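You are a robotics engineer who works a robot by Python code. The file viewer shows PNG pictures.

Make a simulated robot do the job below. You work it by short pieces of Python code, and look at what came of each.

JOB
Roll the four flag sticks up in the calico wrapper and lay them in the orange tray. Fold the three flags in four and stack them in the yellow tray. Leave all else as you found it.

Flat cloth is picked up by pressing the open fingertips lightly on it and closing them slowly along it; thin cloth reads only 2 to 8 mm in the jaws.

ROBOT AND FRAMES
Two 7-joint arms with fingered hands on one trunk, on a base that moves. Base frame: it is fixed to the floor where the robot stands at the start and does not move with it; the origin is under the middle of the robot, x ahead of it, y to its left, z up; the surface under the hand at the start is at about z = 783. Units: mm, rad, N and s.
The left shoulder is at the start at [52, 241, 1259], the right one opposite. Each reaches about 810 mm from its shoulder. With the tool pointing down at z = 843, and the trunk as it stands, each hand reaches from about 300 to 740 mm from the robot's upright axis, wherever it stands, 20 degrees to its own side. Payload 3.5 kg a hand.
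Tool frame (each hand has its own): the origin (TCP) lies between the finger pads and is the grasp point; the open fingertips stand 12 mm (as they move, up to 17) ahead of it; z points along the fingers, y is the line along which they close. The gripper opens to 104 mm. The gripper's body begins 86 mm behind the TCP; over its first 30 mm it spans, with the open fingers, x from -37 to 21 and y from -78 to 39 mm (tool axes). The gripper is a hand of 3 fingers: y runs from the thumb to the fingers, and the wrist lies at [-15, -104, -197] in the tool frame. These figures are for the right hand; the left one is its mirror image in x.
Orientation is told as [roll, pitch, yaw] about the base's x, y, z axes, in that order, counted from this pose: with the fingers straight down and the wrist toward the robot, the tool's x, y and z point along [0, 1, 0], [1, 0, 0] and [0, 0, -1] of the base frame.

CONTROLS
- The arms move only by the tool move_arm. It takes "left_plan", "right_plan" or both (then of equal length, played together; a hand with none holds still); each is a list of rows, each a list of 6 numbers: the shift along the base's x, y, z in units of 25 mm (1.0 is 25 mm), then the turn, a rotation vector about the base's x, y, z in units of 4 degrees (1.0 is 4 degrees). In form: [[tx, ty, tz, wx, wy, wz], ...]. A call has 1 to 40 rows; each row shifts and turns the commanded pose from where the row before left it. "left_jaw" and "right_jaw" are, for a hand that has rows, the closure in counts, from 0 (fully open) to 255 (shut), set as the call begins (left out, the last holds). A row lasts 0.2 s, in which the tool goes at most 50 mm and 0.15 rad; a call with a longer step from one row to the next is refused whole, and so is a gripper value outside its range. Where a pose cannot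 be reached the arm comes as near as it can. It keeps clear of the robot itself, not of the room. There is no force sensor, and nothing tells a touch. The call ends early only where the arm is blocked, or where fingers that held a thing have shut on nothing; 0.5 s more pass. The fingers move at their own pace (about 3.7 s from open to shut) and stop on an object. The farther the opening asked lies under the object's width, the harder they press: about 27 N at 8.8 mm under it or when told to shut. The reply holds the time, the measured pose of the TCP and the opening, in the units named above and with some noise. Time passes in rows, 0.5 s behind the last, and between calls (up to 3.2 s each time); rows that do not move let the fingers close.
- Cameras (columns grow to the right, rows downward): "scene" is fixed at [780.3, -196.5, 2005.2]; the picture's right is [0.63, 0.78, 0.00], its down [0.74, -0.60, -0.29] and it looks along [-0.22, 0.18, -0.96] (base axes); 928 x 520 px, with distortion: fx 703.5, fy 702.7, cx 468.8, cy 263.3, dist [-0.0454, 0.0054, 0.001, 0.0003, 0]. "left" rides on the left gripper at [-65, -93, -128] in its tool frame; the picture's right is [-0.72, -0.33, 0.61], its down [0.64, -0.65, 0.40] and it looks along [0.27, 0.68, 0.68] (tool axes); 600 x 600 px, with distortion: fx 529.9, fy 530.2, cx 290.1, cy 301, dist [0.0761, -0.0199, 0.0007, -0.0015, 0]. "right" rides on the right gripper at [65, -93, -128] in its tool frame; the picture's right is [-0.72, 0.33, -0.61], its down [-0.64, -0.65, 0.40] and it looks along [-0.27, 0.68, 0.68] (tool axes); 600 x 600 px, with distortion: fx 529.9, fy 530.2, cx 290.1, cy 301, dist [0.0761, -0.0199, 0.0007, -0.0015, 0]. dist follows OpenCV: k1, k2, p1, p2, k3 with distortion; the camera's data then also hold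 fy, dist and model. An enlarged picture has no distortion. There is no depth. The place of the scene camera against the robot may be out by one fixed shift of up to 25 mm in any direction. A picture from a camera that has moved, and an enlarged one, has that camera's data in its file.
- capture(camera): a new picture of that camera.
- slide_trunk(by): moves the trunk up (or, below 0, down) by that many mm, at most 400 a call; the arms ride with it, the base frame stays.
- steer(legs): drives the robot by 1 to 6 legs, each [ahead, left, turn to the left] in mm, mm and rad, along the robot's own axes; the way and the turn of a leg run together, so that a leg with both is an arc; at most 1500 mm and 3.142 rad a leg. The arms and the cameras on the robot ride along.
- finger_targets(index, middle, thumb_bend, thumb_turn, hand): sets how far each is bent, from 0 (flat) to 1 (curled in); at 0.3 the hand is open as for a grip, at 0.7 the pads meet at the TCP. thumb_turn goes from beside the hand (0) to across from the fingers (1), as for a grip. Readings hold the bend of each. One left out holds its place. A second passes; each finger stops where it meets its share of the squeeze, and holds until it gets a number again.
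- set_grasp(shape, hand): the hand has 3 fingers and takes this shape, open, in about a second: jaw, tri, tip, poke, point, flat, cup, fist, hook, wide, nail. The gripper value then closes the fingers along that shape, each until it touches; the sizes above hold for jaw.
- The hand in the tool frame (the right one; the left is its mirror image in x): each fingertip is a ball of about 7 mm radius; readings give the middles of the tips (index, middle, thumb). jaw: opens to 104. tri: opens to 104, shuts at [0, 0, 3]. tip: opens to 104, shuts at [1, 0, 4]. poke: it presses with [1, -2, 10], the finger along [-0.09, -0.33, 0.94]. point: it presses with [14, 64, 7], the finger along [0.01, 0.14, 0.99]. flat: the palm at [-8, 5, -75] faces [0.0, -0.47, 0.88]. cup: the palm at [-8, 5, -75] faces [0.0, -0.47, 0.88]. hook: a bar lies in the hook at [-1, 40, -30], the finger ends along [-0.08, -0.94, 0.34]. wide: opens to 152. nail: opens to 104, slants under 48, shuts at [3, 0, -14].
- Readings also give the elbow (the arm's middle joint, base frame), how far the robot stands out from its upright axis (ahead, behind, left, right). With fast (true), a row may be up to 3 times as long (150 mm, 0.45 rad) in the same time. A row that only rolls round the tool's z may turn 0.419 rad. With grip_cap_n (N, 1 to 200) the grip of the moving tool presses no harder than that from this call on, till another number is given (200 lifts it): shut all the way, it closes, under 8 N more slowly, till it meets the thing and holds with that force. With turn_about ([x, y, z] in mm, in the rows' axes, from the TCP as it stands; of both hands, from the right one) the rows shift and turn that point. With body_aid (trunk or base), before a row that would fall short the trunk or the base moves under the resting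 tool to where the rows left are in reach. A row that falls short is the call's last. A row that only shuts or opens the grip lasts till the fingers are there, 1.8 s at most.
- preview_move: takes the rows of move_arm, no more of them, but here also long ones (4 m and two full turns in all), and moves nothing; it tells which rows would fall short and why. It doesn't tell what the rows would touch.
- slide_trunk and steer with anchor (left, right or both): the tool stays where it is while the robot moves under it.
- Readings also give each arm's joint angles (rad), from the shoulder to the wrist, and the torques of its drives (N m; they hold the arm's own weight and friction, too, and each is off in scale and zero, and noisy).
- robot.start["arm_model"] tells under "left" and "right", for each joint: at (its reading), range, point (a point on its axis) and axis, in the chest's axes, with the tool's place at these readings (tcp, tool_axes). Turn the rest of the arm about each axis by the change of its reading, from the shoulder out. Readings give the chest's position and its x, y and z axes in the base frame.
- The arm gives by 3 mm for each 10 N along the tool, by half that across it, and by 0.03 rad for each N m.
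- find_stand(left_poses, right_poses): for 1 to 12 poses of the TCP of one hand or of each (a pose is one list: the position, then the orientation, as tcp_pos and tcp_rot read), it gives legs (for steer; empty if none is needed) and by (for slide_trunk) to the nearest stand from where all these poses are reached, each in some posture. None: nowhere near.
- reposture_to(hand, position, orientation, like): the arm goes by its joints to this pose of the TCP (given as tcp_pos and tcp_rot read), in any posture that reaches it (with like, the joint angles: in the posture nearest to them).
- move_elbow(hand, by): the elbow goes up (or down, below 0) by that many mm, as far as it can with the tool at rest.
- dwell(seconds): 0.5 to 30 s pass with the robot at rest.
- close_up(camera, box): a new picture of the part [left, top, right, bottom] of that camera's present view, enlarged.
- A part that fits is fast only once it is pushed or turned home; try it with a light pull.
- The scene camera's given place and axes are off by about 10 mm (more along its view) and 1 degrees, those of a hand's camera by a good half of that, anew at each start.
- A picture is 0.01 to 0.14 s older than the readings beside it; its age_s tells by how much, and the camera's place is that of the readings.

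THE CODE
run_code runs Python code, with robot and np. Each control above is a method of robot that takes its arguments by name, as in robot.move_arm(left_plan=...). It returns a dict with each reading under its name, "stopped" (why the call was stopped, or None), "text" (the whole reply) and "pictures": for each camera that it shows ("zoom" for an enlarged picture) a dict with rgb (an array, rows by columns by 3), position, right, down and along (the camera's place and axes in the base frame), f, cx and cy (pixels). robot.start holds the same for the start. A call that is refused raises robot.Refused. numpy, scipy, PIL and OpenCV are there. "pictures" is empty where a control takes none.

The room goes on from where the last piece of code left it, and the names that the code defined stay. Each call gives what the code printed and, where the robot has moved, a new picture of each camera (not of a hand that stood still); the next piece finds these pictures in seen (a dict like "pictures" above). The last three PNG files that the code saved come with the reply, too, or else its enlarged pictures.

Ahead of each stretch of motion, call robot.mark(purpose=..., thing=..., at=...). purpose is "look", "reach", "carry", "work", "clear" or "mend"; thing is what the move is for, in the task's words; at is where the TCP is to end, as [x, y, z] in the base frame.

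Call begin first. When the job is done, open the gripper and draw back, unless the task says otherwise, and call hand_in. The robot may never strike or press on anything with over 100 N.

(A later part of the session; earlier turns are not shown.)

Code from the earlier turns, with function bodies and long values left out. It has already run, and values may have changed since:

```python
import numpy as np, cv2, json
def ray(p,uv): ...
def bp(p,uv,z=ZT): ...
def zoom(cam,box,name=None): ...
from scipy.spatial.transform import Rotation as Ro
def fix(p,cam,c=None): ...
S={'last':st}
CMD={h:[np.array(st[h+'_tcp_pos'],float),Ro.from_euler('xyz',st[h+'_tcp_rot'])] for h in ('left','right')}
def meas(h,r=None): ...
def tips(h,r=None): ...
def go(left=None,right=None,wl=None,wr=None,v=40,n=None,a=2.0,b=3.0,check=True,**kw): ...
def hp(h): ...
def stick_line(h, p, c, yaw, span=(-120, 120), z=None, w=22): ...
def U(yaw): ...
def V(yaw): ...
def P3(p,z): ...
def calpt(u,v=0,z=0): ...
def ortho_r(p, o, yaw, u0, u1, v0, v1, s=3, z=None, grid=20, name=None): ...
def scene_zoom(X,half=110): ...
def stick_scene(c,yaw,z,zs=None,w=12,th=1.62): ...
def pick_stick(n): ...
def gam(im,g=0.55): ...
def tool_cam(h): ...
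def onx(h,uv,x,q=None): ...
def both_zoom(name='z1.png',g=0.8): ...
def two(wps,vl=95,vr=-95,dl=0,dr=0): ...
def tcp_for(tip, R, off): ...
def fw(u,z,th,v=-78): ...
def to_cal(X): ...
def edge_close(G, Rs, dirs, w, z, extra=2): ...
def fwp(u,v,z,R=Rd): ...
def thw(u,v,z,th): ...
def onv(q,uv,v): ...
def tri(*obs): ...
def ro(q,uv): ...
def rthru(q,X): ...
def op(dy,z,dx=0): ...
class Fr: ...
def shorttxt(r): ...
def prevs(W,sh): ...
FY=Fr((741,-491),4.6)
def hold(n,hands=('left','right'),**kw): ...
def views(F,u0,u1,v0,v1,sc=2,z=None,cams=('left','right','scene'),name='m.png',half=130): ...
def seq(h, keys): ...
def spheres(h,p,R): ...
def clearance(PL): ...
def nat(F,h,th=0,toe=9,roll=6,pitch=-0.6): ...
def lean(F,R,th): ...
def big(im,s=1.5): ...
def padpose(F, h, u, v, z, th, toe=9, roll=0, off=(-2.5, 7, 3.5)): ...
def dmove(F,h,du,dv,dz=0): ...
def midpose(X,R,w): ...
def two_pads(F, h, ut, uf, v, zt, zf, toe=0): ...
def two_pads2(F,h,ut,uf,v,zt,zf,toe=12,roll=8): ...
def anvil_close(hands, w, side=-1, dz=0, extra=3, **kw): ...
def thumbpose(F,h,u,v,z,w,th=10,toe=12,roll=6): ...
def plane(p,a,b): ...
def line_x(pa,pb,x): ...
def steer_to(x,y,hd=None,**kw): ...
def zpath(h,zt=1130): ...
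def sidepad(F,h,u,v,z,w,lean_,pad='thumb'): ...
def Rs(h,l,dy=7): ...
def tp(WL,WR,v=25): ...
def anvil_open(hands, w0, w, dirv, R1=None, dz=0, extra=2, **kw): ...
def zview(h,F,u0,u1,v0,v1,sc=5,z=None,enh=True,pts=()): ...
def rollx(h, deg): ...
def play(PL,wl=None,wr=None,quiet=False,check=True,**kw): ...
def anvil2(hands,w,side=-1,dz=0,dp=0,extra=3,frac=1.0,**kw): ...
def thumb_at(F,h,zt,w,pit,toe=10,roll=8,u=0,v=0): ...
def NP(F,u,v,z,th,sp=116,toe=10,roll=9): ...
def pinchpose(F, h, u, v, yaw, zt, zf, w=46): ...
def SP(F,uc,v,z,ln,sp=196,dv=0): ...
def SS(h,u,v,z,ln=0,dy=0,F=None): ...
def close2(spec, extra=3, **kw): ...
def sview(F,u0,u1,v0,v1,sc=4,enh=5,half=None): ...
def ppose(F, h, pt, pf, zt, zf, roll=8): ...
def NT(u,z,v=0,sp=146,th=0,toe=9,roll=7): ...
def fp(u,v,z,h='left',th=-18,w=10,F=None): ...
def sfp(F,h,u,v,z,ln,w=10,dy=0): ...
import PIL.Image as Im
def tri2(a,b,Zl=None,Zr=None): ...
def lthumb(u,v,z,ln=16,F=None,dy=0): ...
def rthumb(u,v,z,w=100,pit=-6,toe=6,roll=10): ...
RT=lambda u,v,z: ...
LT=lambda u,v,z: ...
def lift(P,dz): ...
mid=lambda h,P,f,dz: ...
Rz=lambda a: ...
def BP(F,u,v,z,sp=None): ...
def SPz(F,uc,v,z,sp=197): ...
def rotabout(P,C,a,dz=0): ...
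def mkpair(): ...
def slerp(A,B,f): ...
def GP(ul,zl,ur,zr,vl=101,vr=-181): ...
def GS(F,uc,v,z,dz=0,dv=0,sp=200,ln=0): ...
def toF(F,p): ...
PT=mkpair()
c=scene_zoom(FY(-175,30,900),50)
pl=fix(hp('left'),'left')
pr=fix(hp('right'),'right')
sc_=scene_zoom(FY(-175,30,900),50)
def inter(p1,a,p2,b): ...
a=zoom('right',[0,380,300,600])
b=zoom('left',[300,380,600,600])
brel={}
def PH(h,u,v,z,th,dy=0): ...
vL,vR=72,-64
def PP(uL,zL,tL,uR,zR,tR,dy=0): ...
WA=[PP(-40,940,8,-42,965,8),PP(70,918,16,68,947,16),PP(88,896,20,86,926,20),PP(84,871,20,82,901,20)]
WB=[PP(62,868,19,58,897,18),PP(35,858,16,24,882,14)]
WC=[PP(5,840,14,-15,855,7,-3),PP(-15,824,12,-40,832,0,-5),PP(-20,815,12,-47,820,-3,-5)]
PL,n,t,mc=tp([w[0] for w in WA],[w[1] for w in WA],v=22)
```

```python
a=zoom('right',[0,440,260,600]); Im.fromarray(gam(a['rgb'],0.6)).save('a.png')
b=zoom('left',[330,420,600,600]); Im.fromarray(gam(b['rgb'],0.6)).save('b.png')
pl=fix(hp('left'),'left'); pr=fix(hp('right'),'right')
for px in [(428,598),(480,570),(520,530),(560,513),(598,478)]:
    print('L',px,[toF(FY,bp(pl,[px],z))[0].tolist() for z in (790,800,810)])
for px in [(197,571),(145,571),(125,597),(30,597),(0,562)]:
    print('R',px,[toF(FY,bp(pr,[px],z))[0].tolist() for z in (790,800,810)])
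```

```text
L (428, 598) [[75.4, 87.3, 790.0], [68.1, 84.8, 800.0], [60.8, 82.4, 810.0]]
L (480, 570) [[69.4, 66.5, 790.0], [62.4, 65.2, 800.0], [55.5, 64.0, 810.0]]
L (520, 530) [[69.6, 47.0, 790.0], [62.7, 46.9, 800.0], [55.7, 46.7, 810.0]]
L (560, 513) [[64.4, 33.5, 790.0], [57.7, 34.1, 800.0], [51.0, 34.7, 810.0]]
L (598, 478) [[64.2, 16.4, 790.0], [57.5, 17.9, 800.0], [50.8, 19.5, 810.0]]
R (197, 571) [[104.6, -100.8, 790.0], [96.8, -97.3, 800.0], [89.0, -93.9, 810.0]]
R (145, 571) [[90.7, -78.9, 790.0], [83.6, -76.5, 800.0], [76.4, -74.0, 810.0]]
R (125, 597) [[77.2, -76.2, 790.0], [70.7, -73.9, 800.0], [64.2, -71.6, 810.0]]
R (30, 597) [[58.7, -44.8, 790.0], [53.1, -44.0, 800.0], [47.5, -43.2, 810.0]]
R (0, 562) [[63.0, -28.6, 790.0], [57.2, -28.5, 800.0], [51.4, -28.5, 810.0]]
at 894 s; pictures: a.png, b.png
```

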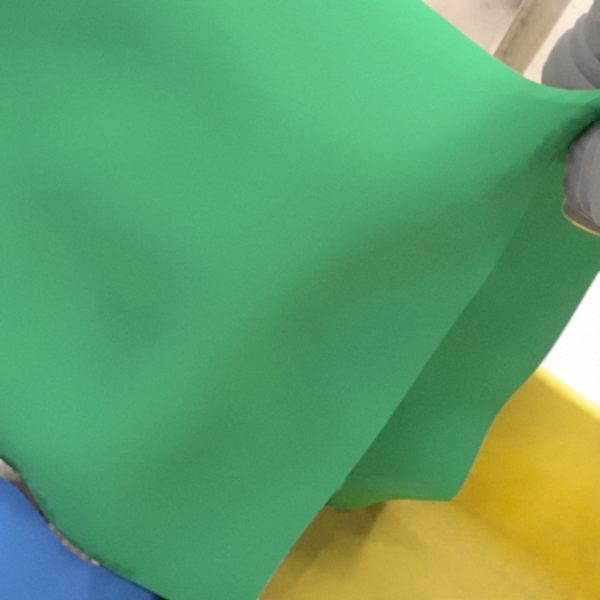

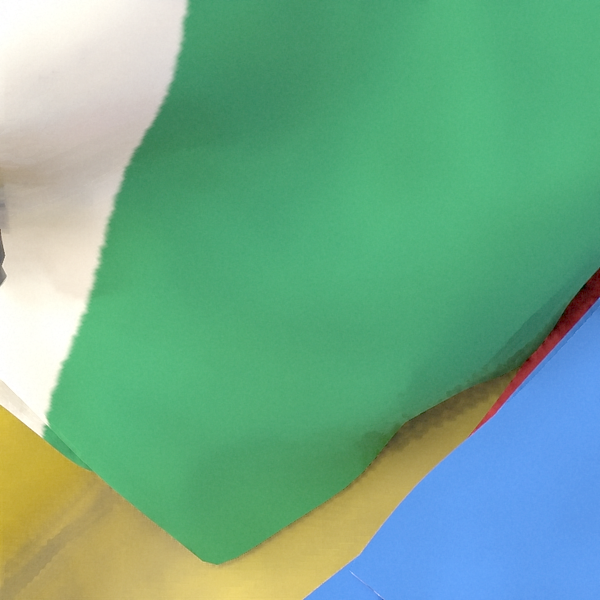

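```python
WB=[PP(55,874,18,50,904,17),PP(22,870,14,15,899,12)]
PL,n,t,mc=tp([w[0] for w in WB],[w[1] for w in WB],v=14); print(n,t,mc)
if t=='OK' and mc>10:
    r=play(PL)
    print(toF(FY,tips('left')),toF(FY,tips('right')))
    a=zoom('right',[0,380,300,600]); Im.fromarray(gam(a['rgb'],0.6)).save('a.png')
    b=zoom('left',[300,380,600,600]); Im.fromarray(gam(b['rgb'],0.6)).save('b.png')
```

```text
8 OK 35
left t=896.0 [ 762.4 -418.1  874.3] rpy [ -4.8 -14.6  -7.6] err [-0.2 -1.8 -0.1] w 0.0 tips [[763.7, -422.6, 871.2], [767.4, -407.7, 871.8], [750.1, -415.9, 868.5]] elbow [412.0, -178.0, 1016.0]
right t=896.0 [ 757.6 -557.8  900.4] rpy [  7.3 -12.8   8.3] err [-0.  -1.  -0.6] w 3.6 tips [[765.6, -548.9, 898.8], [778.3, -564.2, 902.0], [756.5, -560.1, 898.0]] elbow [448.0, -838.0, 1049.0]
[[ 28.2  66.3 871.2]
 [ 33.   80.9 871.8]
 [ 15.1  74.2 868.5]] [[ 19.9 -59.7 898.8]
 [ 31.3 -76.  902. ]
 [  9.9 -70.2 898. ]]
at 896 s; pictures: scene, right, left, a.png, b.png
```

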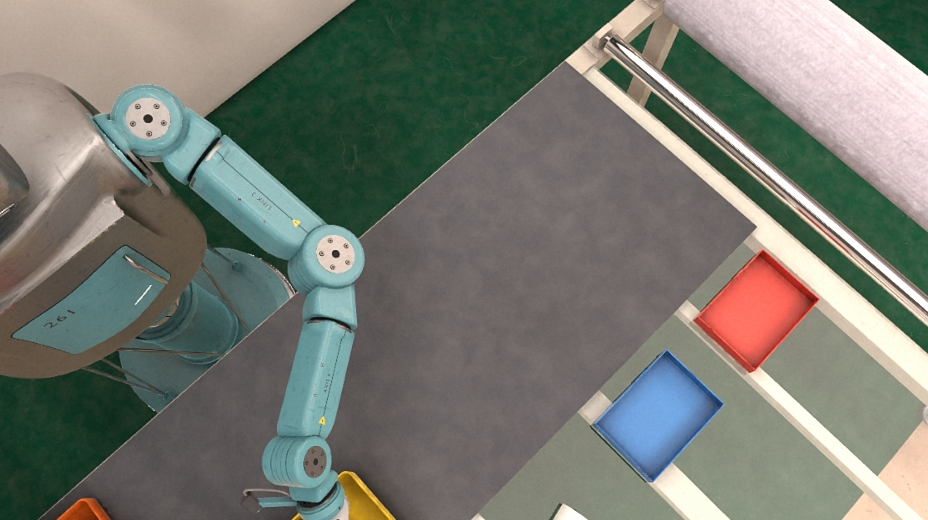

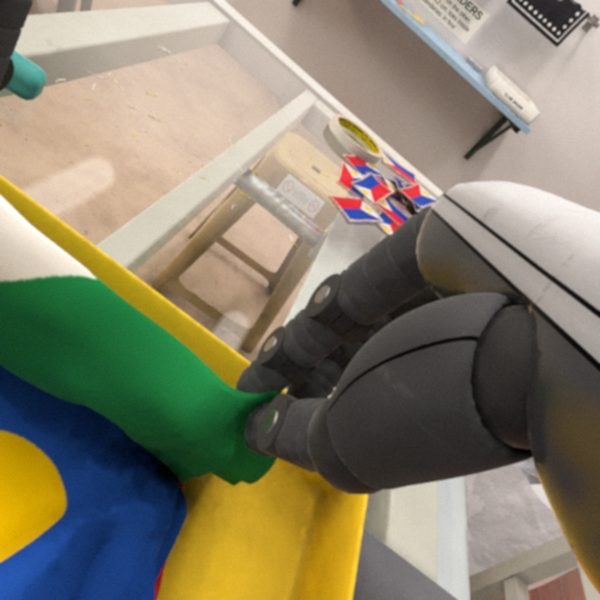

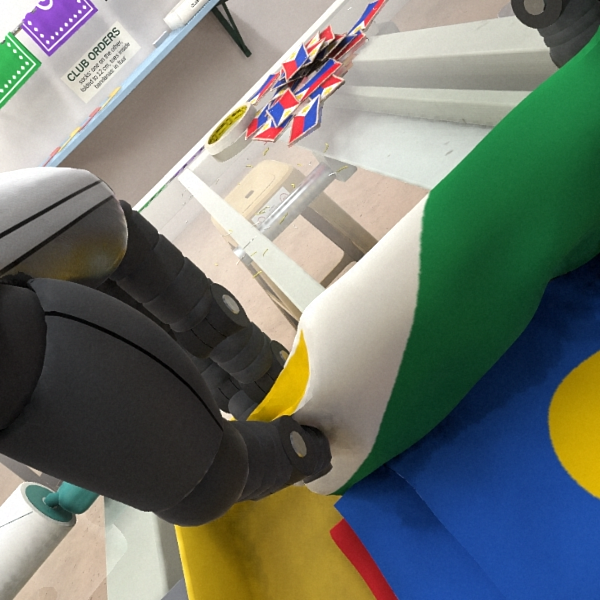

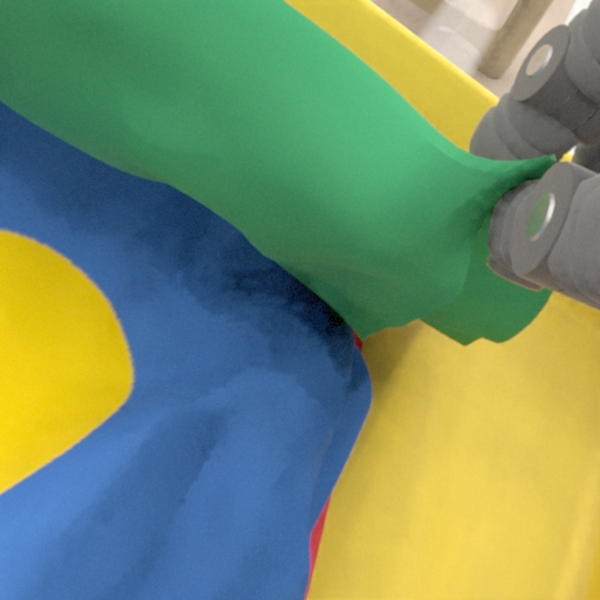

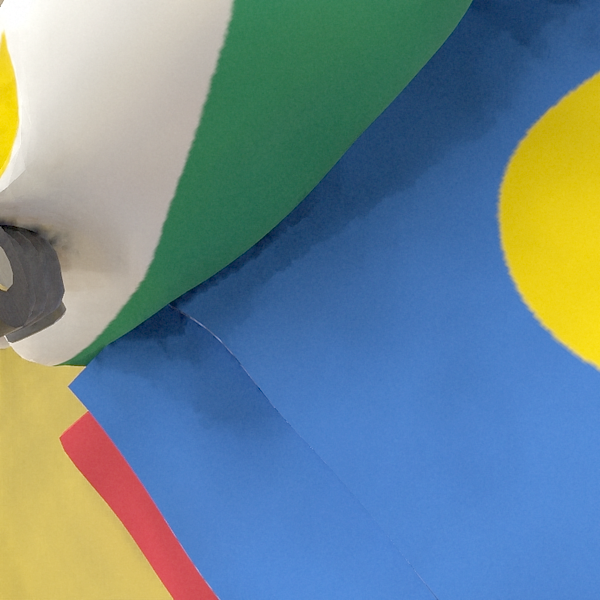

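```python
pl=fix(hp('left'),'left'); pr=fix(hp('right'),'right')
for px in [(182,480),(234,485),(248,483),(130,435)]:
    print('R',px,[toF(FY,bp(pr,[px],z))[0].tolist() for z in (795,803,812)])
for px in [(343,495),(335,504),(430,432),(520,335)]:
    print('L',px,[toF(FY,bp(pl,[px],z))[0].tolist() for z in (795,803,812)])
WC=[PP(9,853,13,-2,878,9,-1),PP(-5,835,12,-20,853,5,-3),PP(-16,822,12,-36,833,0,-5),PP(-22,817,12,-47,823,-3,-5)]
PL,n,t,mc=tp([w[0] for w in WC],[w[1] for w in WC],v=12); print(n,t,mc)
if t=='OK' and mc>10:
    r=play(PL)
    print(toF(FY,tips('left')),toF(FY,tips('right')))
    a=zview('right',FY,-110,120,-130,130,sc=3.5,z=808,enh=False); Im.fromarray(gam(a,0.7)).save('a.png')
    b=zview('left',FY,-110,120,-130,130,sc=3.5,z=808,enh=False); Im.fromarray(gam(b,0.7)).save('b.png')
```

```text
R (182, 480) [[49.5, -73.0, 795.0], [43.7, -71.3, 803.0], [37.2, -69.4, 812.0]]
R (234, 485) [[64.8, -98.3, 795.0], [58.5, -95.7, 803.0], [51.4, -92.8, 812.0]]
R (248, 483) [[71.1, -104.9, 795.0], [64.5, -102.1, 803.0], [57.1, -99.0, 812.0]]
R (130, 435) [[53.0, -39.8, 795.0], [47.1, -39.3, 803.0], [40.4, -38.8, 812.0]]
L (343, 495) [[59.8, 92.9, 795.0], [52.6, 90.8, 803.0], [44.6, 88.4, 812.0]]
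L (335, 504) [[59.3, 98.1, 795.0], [52.2, 95.8, 803.0], [44.3, 93.1, 812.0]]
L (430, 432) [[51.1, 45.8, 795.0], [44.4, 45.7, 803.0], [36.8, 45.6, 812.0]]
L (520, 335) [[55.0, -11.0, 795.0], [48.1, -8.7, 803.0], [40.3, -6.0, 812.0]]
12 OK 33
left t=898.7 [ 718.2 -422.1  820.9] rpy [ -5.5 -12.9 -12.3] err [-0.8 -1.8 -0.3] w 0.0 tips [[719.1, -426.7, 817.8], [724.0, -412.2, 818.1], [706.0, -418.9, 815.5]] elbow [391.0, -155.0, 988.0]
right t=898.7 [ 696.2 -562.6  825.8] rpy [8.2 2.1 3.2] err [-0.  -1.1 -0.1] w 3.6 tips [[704.2, -554.5, 822.0], [716.0, -570.8, 822.1], [694.3, -564.8, 823.8]] elbow [440.0, -839.0, 1026.0]
[[-16.7  65.8 817.8]
 [-10.7  79.9 818.1]
 [-29.1  74.7 815.5]] [[-41.7 -60.3 822. ]
 [-31.4 -77.5 822.1]
 [-52.4 -69.9 823.8]]
at 899 s; pictures: scene, right, left, a.png, b.png
```

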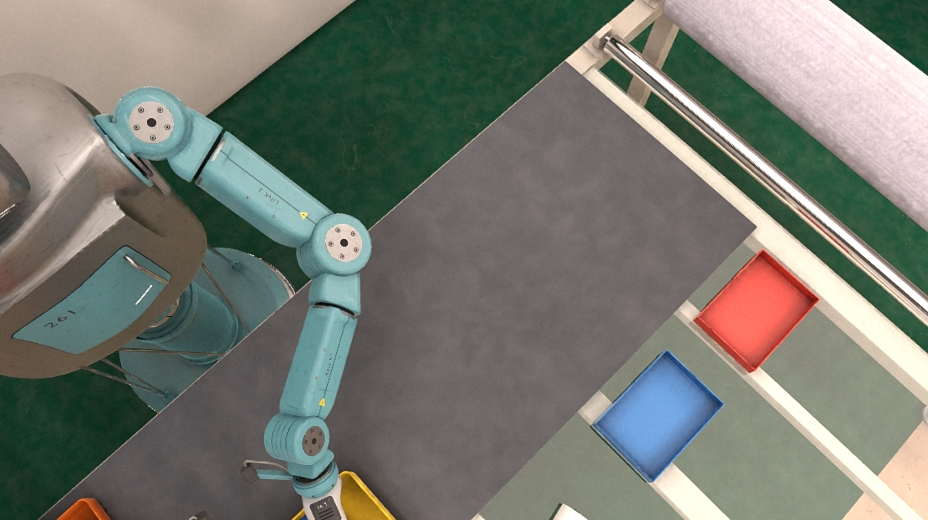

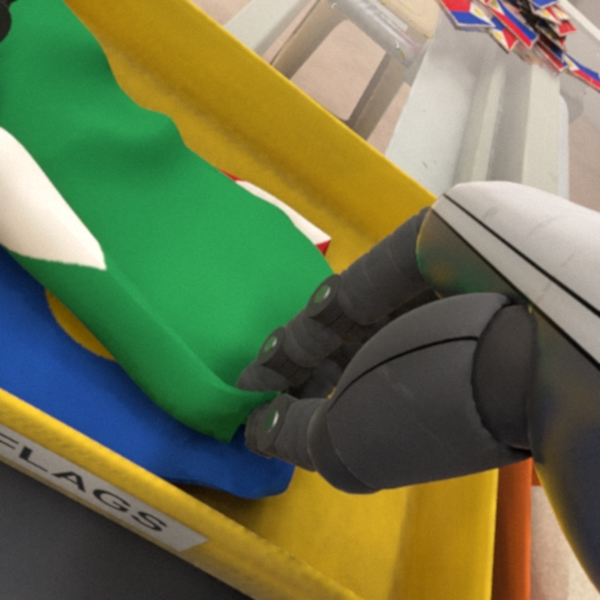

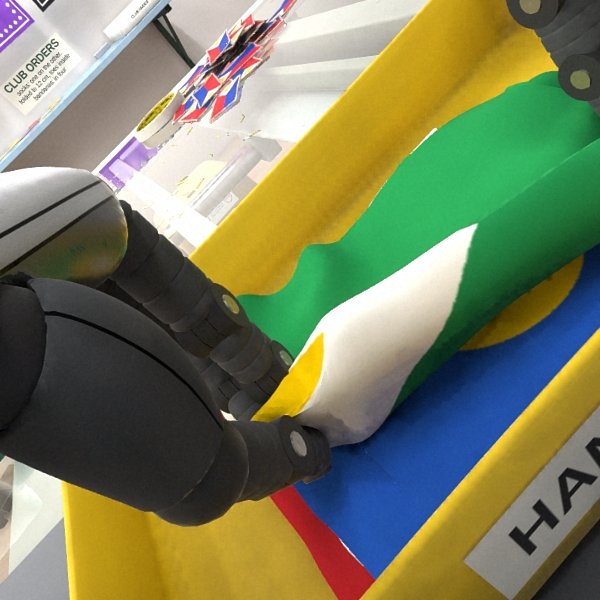

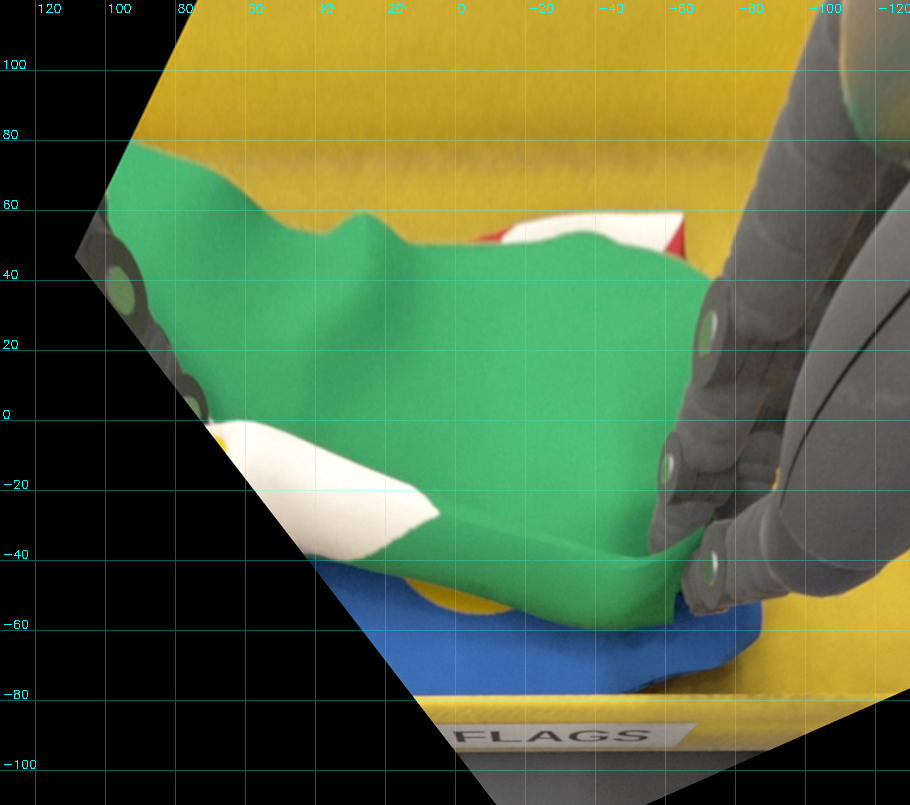

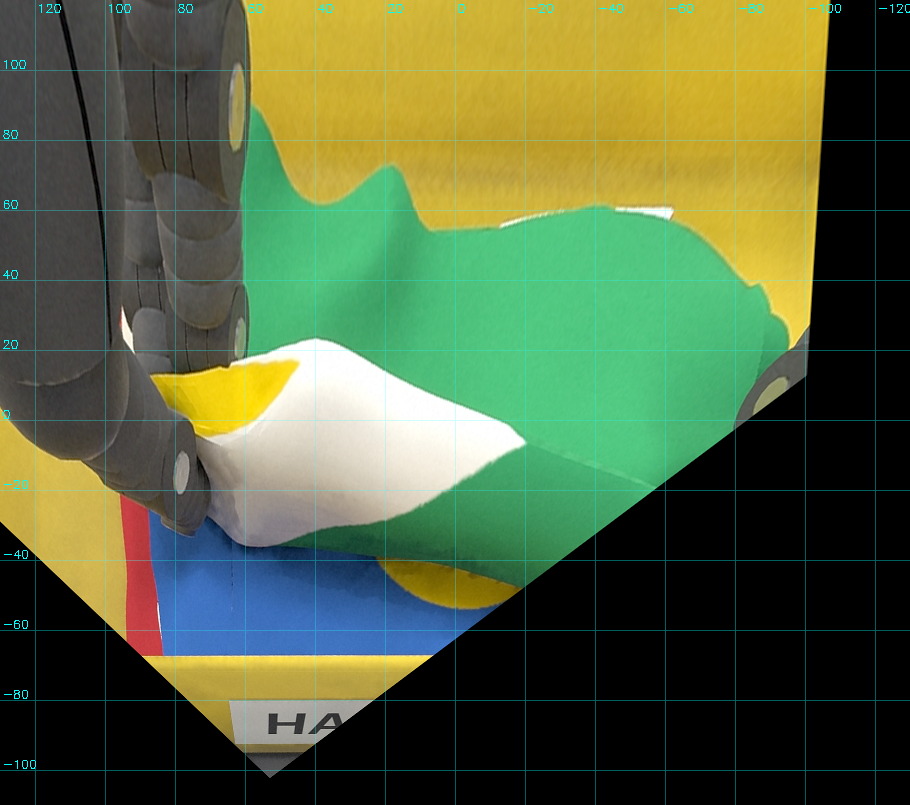

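```python
uy=FY(1,0,0)-FY(0,0,0); vy=FY(0,1,0)-FY(0,0,0)
pL,RL=CMD['left']; pR,RR=CMD['right']
Ry=lambda a: Ro.from_rotvec(np.radians(a)*vy)
RL2=Ry(8)*RL
End=NT(-35,905,v=3,sp=190)
robot.mark(purpose='clear',thing='green flag',at=[float(x) for x in End[1][0]])
PL={'left':seq('left',[(6,pL-uy*17+[0,0,1],RL2),(1,pL-uy*17+[0,0,1],RL2),(3,pL-uy*27+[0,0,18],Ry(14)*RL),(3,pL-uy*31+vy*6+[0,0,48],Ry(14)*RL)]),
    'right':seq('right',[(4,pR+uy*9+[0,0,1],RR),(3,pR+uy*9+[0,0,1],RR),(3,pR+uy*9+[0,0,18],RR),(3,pR+uy*9-vy*6+[0,0,46],RR)])}
print(min(clearance(PL)))
r=play(PL,wl=32,wr=22)
r=go(left=[End[0]],right=[End[1]],v=20)
a=zview('right',FY,-110,120,-130,130,sc=3.5,z=810,enh=False); Im.fromarray(gam(a,0.7)).save('a.png')
b=zview('left',FY,-110,120,-130,130,sc=3.5,z=810,enh=False); Im.fromarray(gam(b,0.7)).save('b.png')
```

```text
34
left t=901.8 [ 687.2 -417.9  869.5] rpy [ -9.8   0.6 -12.2] err [-0.4 -1.1  0.3] w 33.6 tips [[707.6, -429.5, 866.0], [710.6, -413.0, 863.4], [663.9, -413.4, 866.8]] elbow [406.0, -149.0, 1021.0]
right t=901.8 [ 705.6 -568.1  870.8] rpy [8.2 2.1 3.3] err [-0.1 -1.3 -1.1] w 22.4 tips [[722.4, -560.9, 867.7], [725.4, -576.9, 864.6], [686.8, -569.0, 868.3]] elbow [447.0, -842.0, 1049.0]
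left t=903.2 [ 698.6 -396.9  904.9] rpy [-6.9  0.2 -5.4] err [ 0.3 -0.8 -0.1] w 33.6 tips [[720.2, -405.9, 901.2], [721.3, -389.0, 899.5], [675.0, -395.0, 902.0]] elbow [414.0, -146.0, 1044.0]
right t=903.2 [ 713.7 -586.2  904. ] rpy [ 7.1  0.2 12.5] err [ 0.2 -0.7 -1. ] w 22.4 tips [[729.2, -576.4, 901.4], [734.9, -591.8, 898.6], [695.4, -590.2, 900.9]] elbow [443.0, -861.0, 1066.0]
at 903 s; pictures: scene, right, left, a.png, b.png
```

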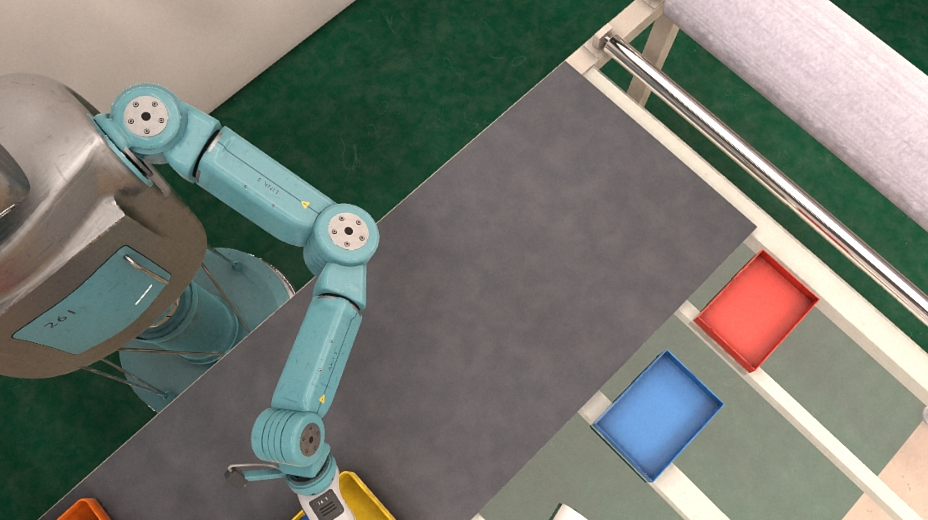

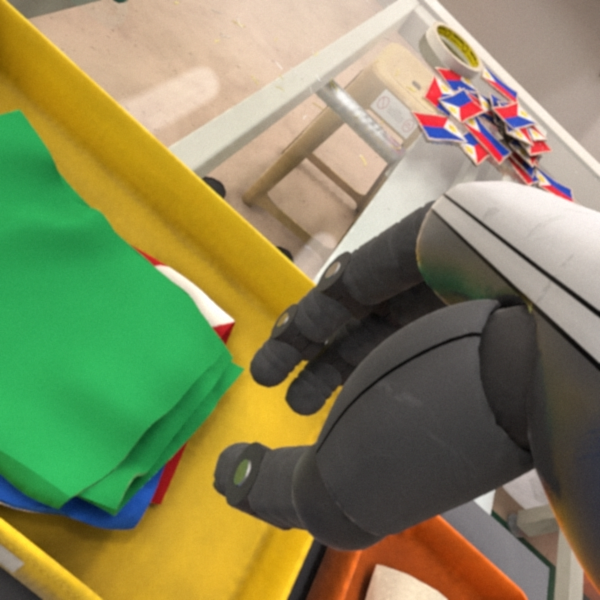

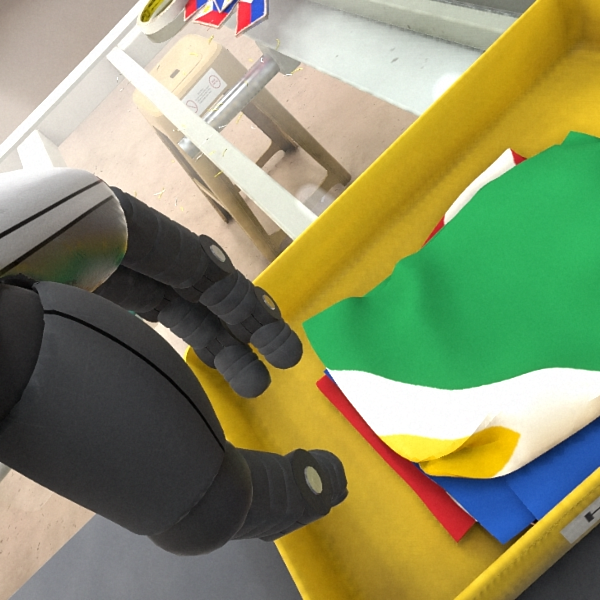

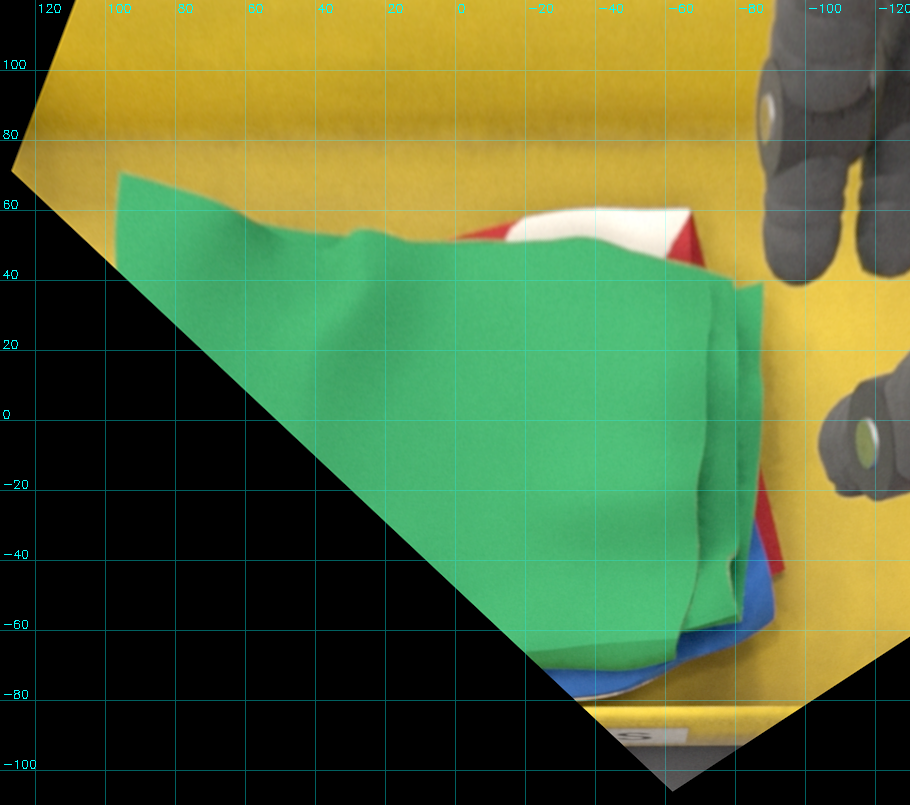

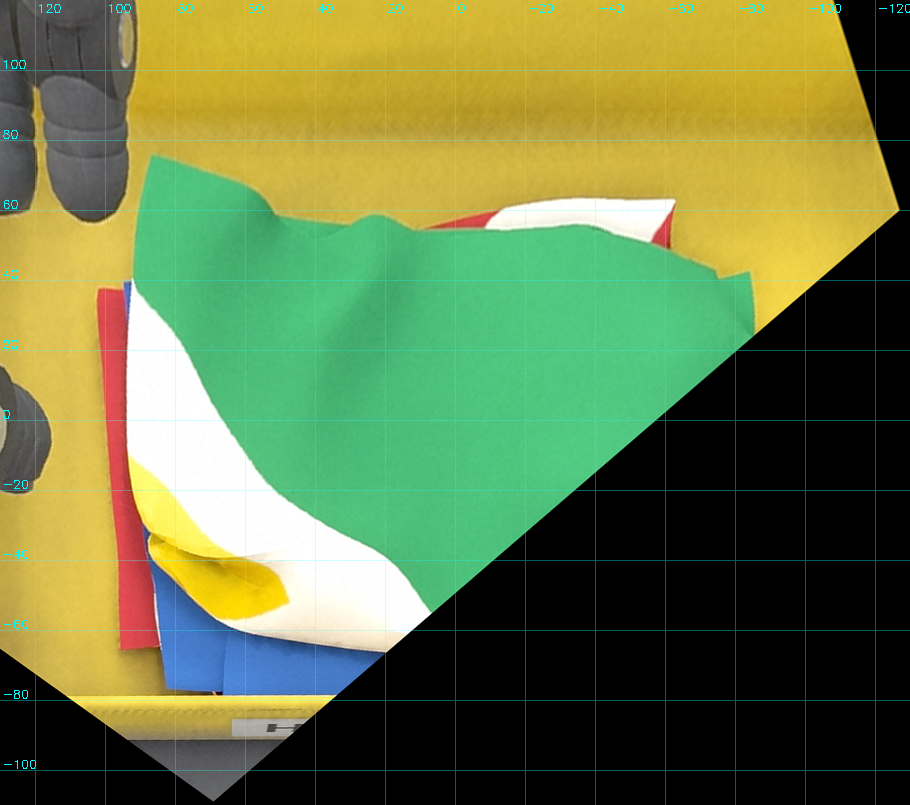

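```python
a=zoom('right',[20,300,280,560]); Im.fromarray(gam(a['rgb'],0.75)).save('a.png')
b=zoom('left',[285,260,565,540]); Im.fromarray(gam(b['rgb'],0.75)).save('b.png')
pl=fix(hp('left'),'left'); pr=fix(hp('right'),'right')
print('far-left corner',inter(pl,(303,321),pr,(20,112)))
print('far-right corner',inter(pl,(571,131),pr,(243,369)))
print('red corner',inter(pl,(509,149),pr,(235,322)))
print('hump',inter(pl,(400,260),pr,(98,211)))
q=scene_zoom(FY(-30,90,810),30); Im.fromarray(q['rgb']).save('c.png')
```

```text
far-left corner ([56.4, 83.3, 828.8], np.float64(4.1))
far-right corner ([46.7, -88.8, 801.6], np.float64(2.5))
red corner ([70.8, -68.3, 798.1], np.float64(2.0))
hump ([47.4, 23.8, 821.0], np.float64(3.0))
at 903 s; pictures: a.png, b.png, c.png
```

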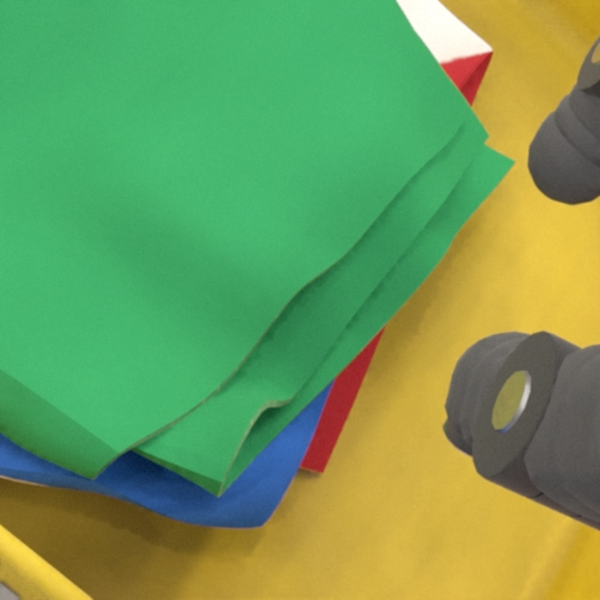

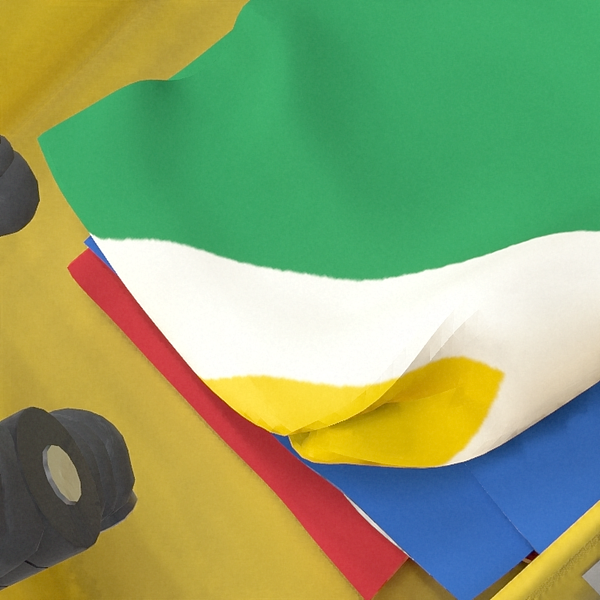

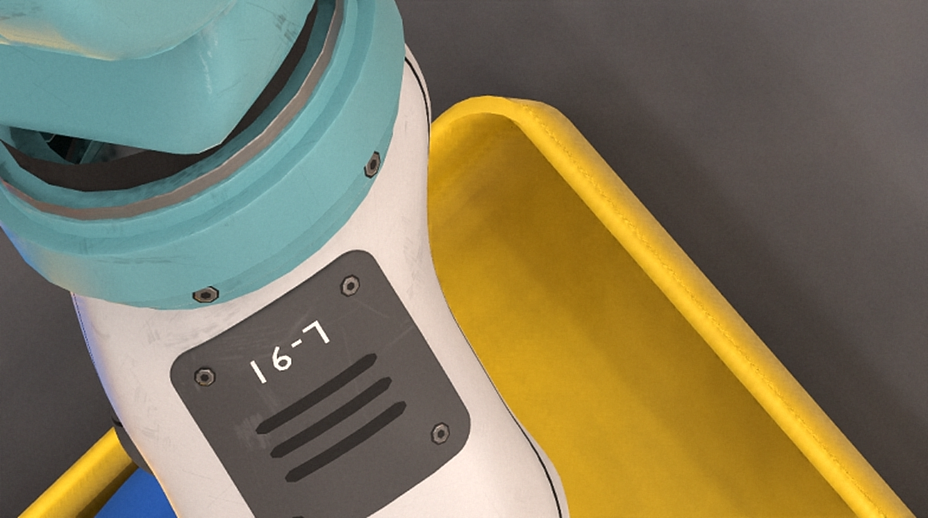

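```python
El=(FY(-110,215,935),nat(FY,'left',0,32,4,0)); Er=(FY(-110,-205,950),nat(FY,'right',0,30,4,0))
PL,n,t,mc=tp([El],[Er],v=22); print(n,t,mc)
if t=='OK' and mc>10:
    robot.mark(purpose='clear',thing='yellow tray with the flags',at=[float(x) for x in Er[0]])
    r=play(PL,wl=104,wr=104)
    q=scene_zoom(FY(-10,80,810),34); Im.fromarray(q['rgb']).save('c.png')
```

```text
9 OK 90
left t=905.4 [ 614.4 -286.7  935.7] rpy [ -4.1  -0.  -27.4] err [ 0.3 -1.2  0.7] w 98.6 tips [[663.1, -318.7, 932.9], [671.0, -303.7, 930.9], [561.3, -259.4, 933.6]] elbow [336.0, -30.0, 1058.0]
right t=905.4 [ 647.7 -705.   949.6] rpy [ 4.4 -0.1 34.5] err [-0.1 -0.8 -0.4] w 97.0 tips [[688.7, -669.1, 946.2], [702.6, -681.2, 945.6], [599.2, -738.3, 948.2]] elbow [366.0, -965.0, 1096.0]
at 906 s; pictures: scene, right, left, c.png
```

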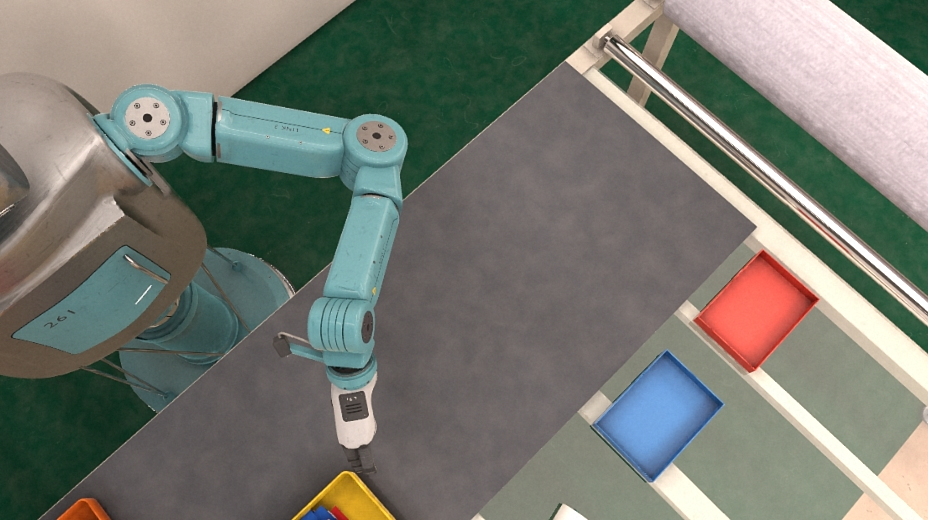

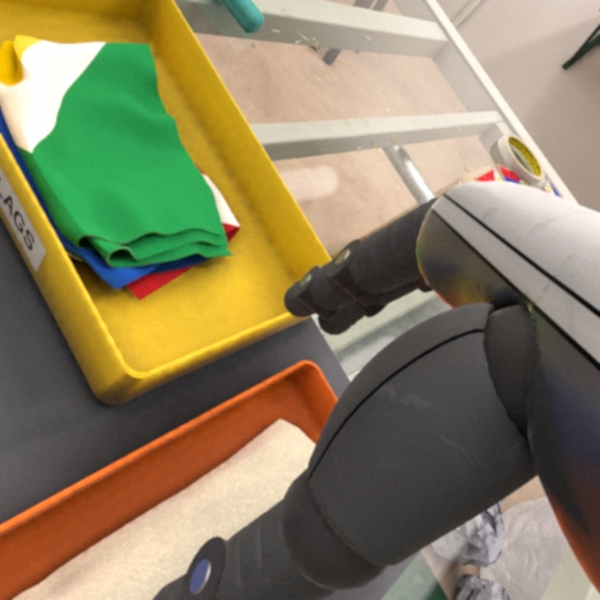

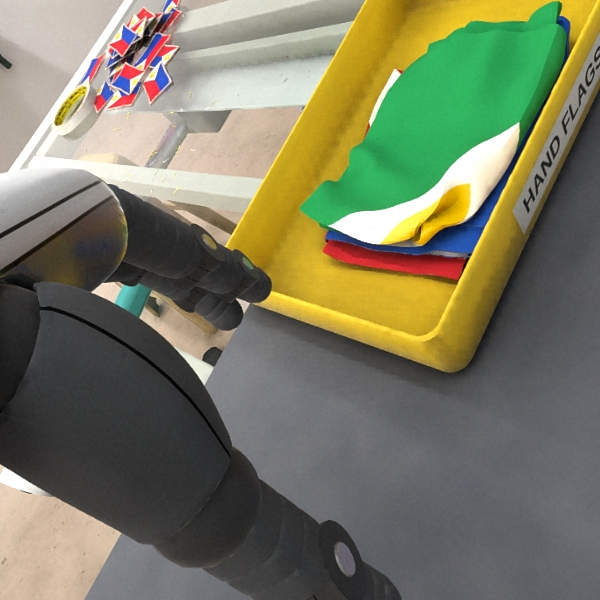

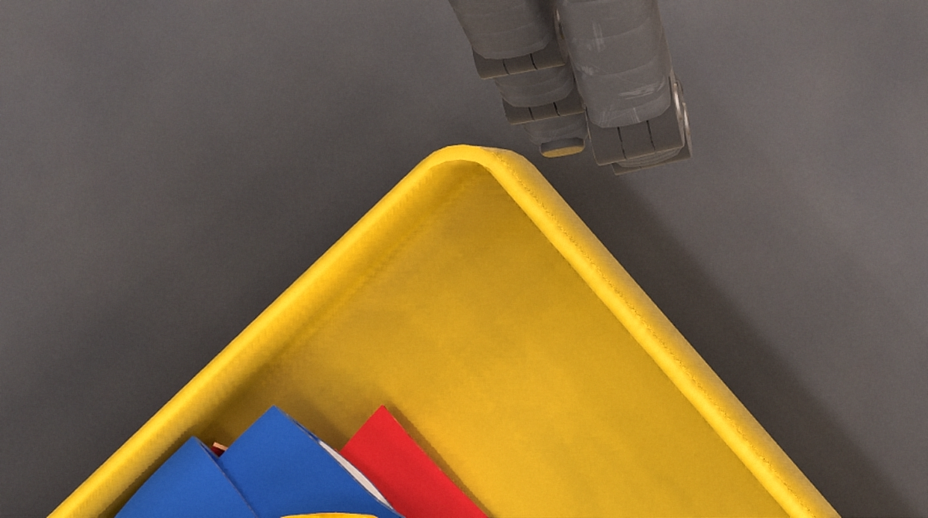

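```python
a=zoom('left',[285,130,495,300]); Im.fromarray(gam(a['rgb'],0.7)).save('a.png')
b=zoom('right',[30,160,260,320]); Im.fromarray(gam(b['rgb'],0.7)).save('b.png')
pl=fix(hp('left'),'left'); pr=fix(hp('right'),'right')
print('far-left corner',inter(pl,(300,209),pr,(150,44)))
print('white tip',inter(pl,(519,123),pr,(32,152)))
print('yellow tip',inter(pl,(469,184),pr,(22,78)))
q=scene_zoom(FY(-10,80,810),34)
c=zoom('right',[0,330,380,600]); Im.fromarray(c['rgb']).save('c.png')
```

```text
far-left corner ([57.8, 85.0, 827.6], np.float64(1.3))
white tip ([-65.8, 1.6, 816.0], np.float64(3.0))
yellow tip ([-54.9, 49.5, 822.9], np.float64(3.0))
at 909 s; pictures: a.png, b.png, c.png
```

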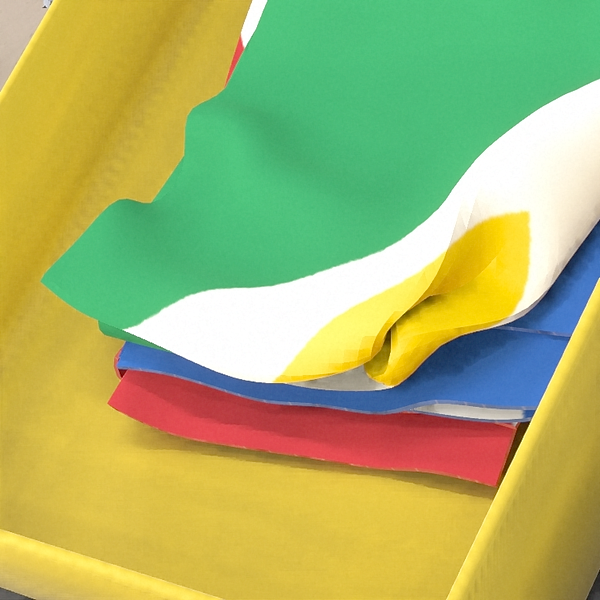

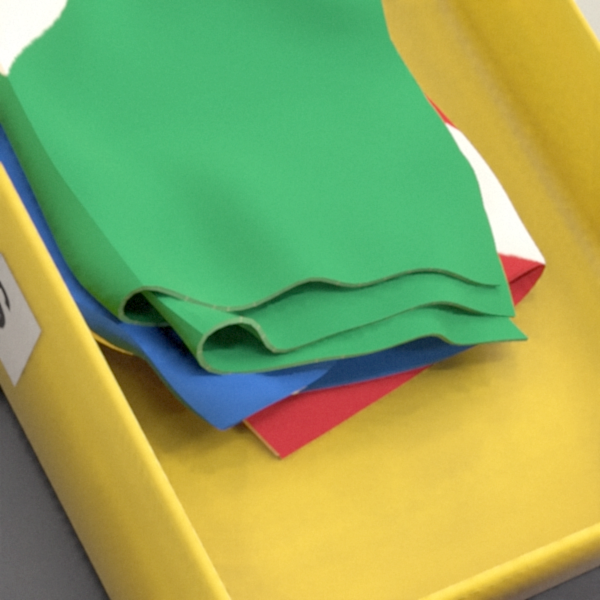

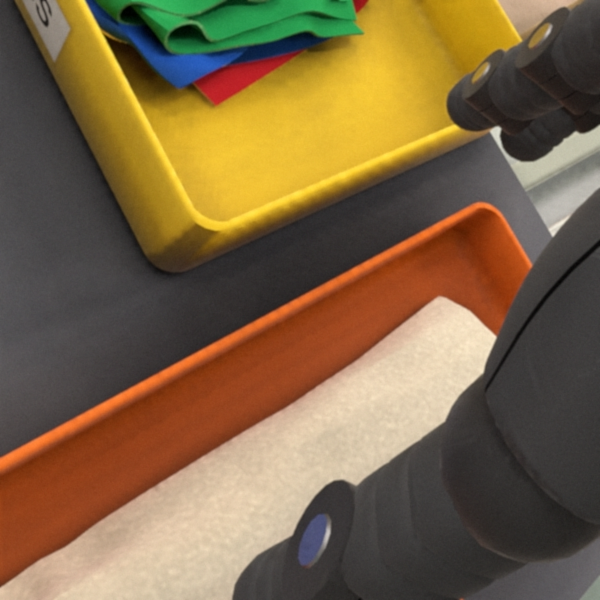

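Request:
hand_in()

```text
Handed in.
```

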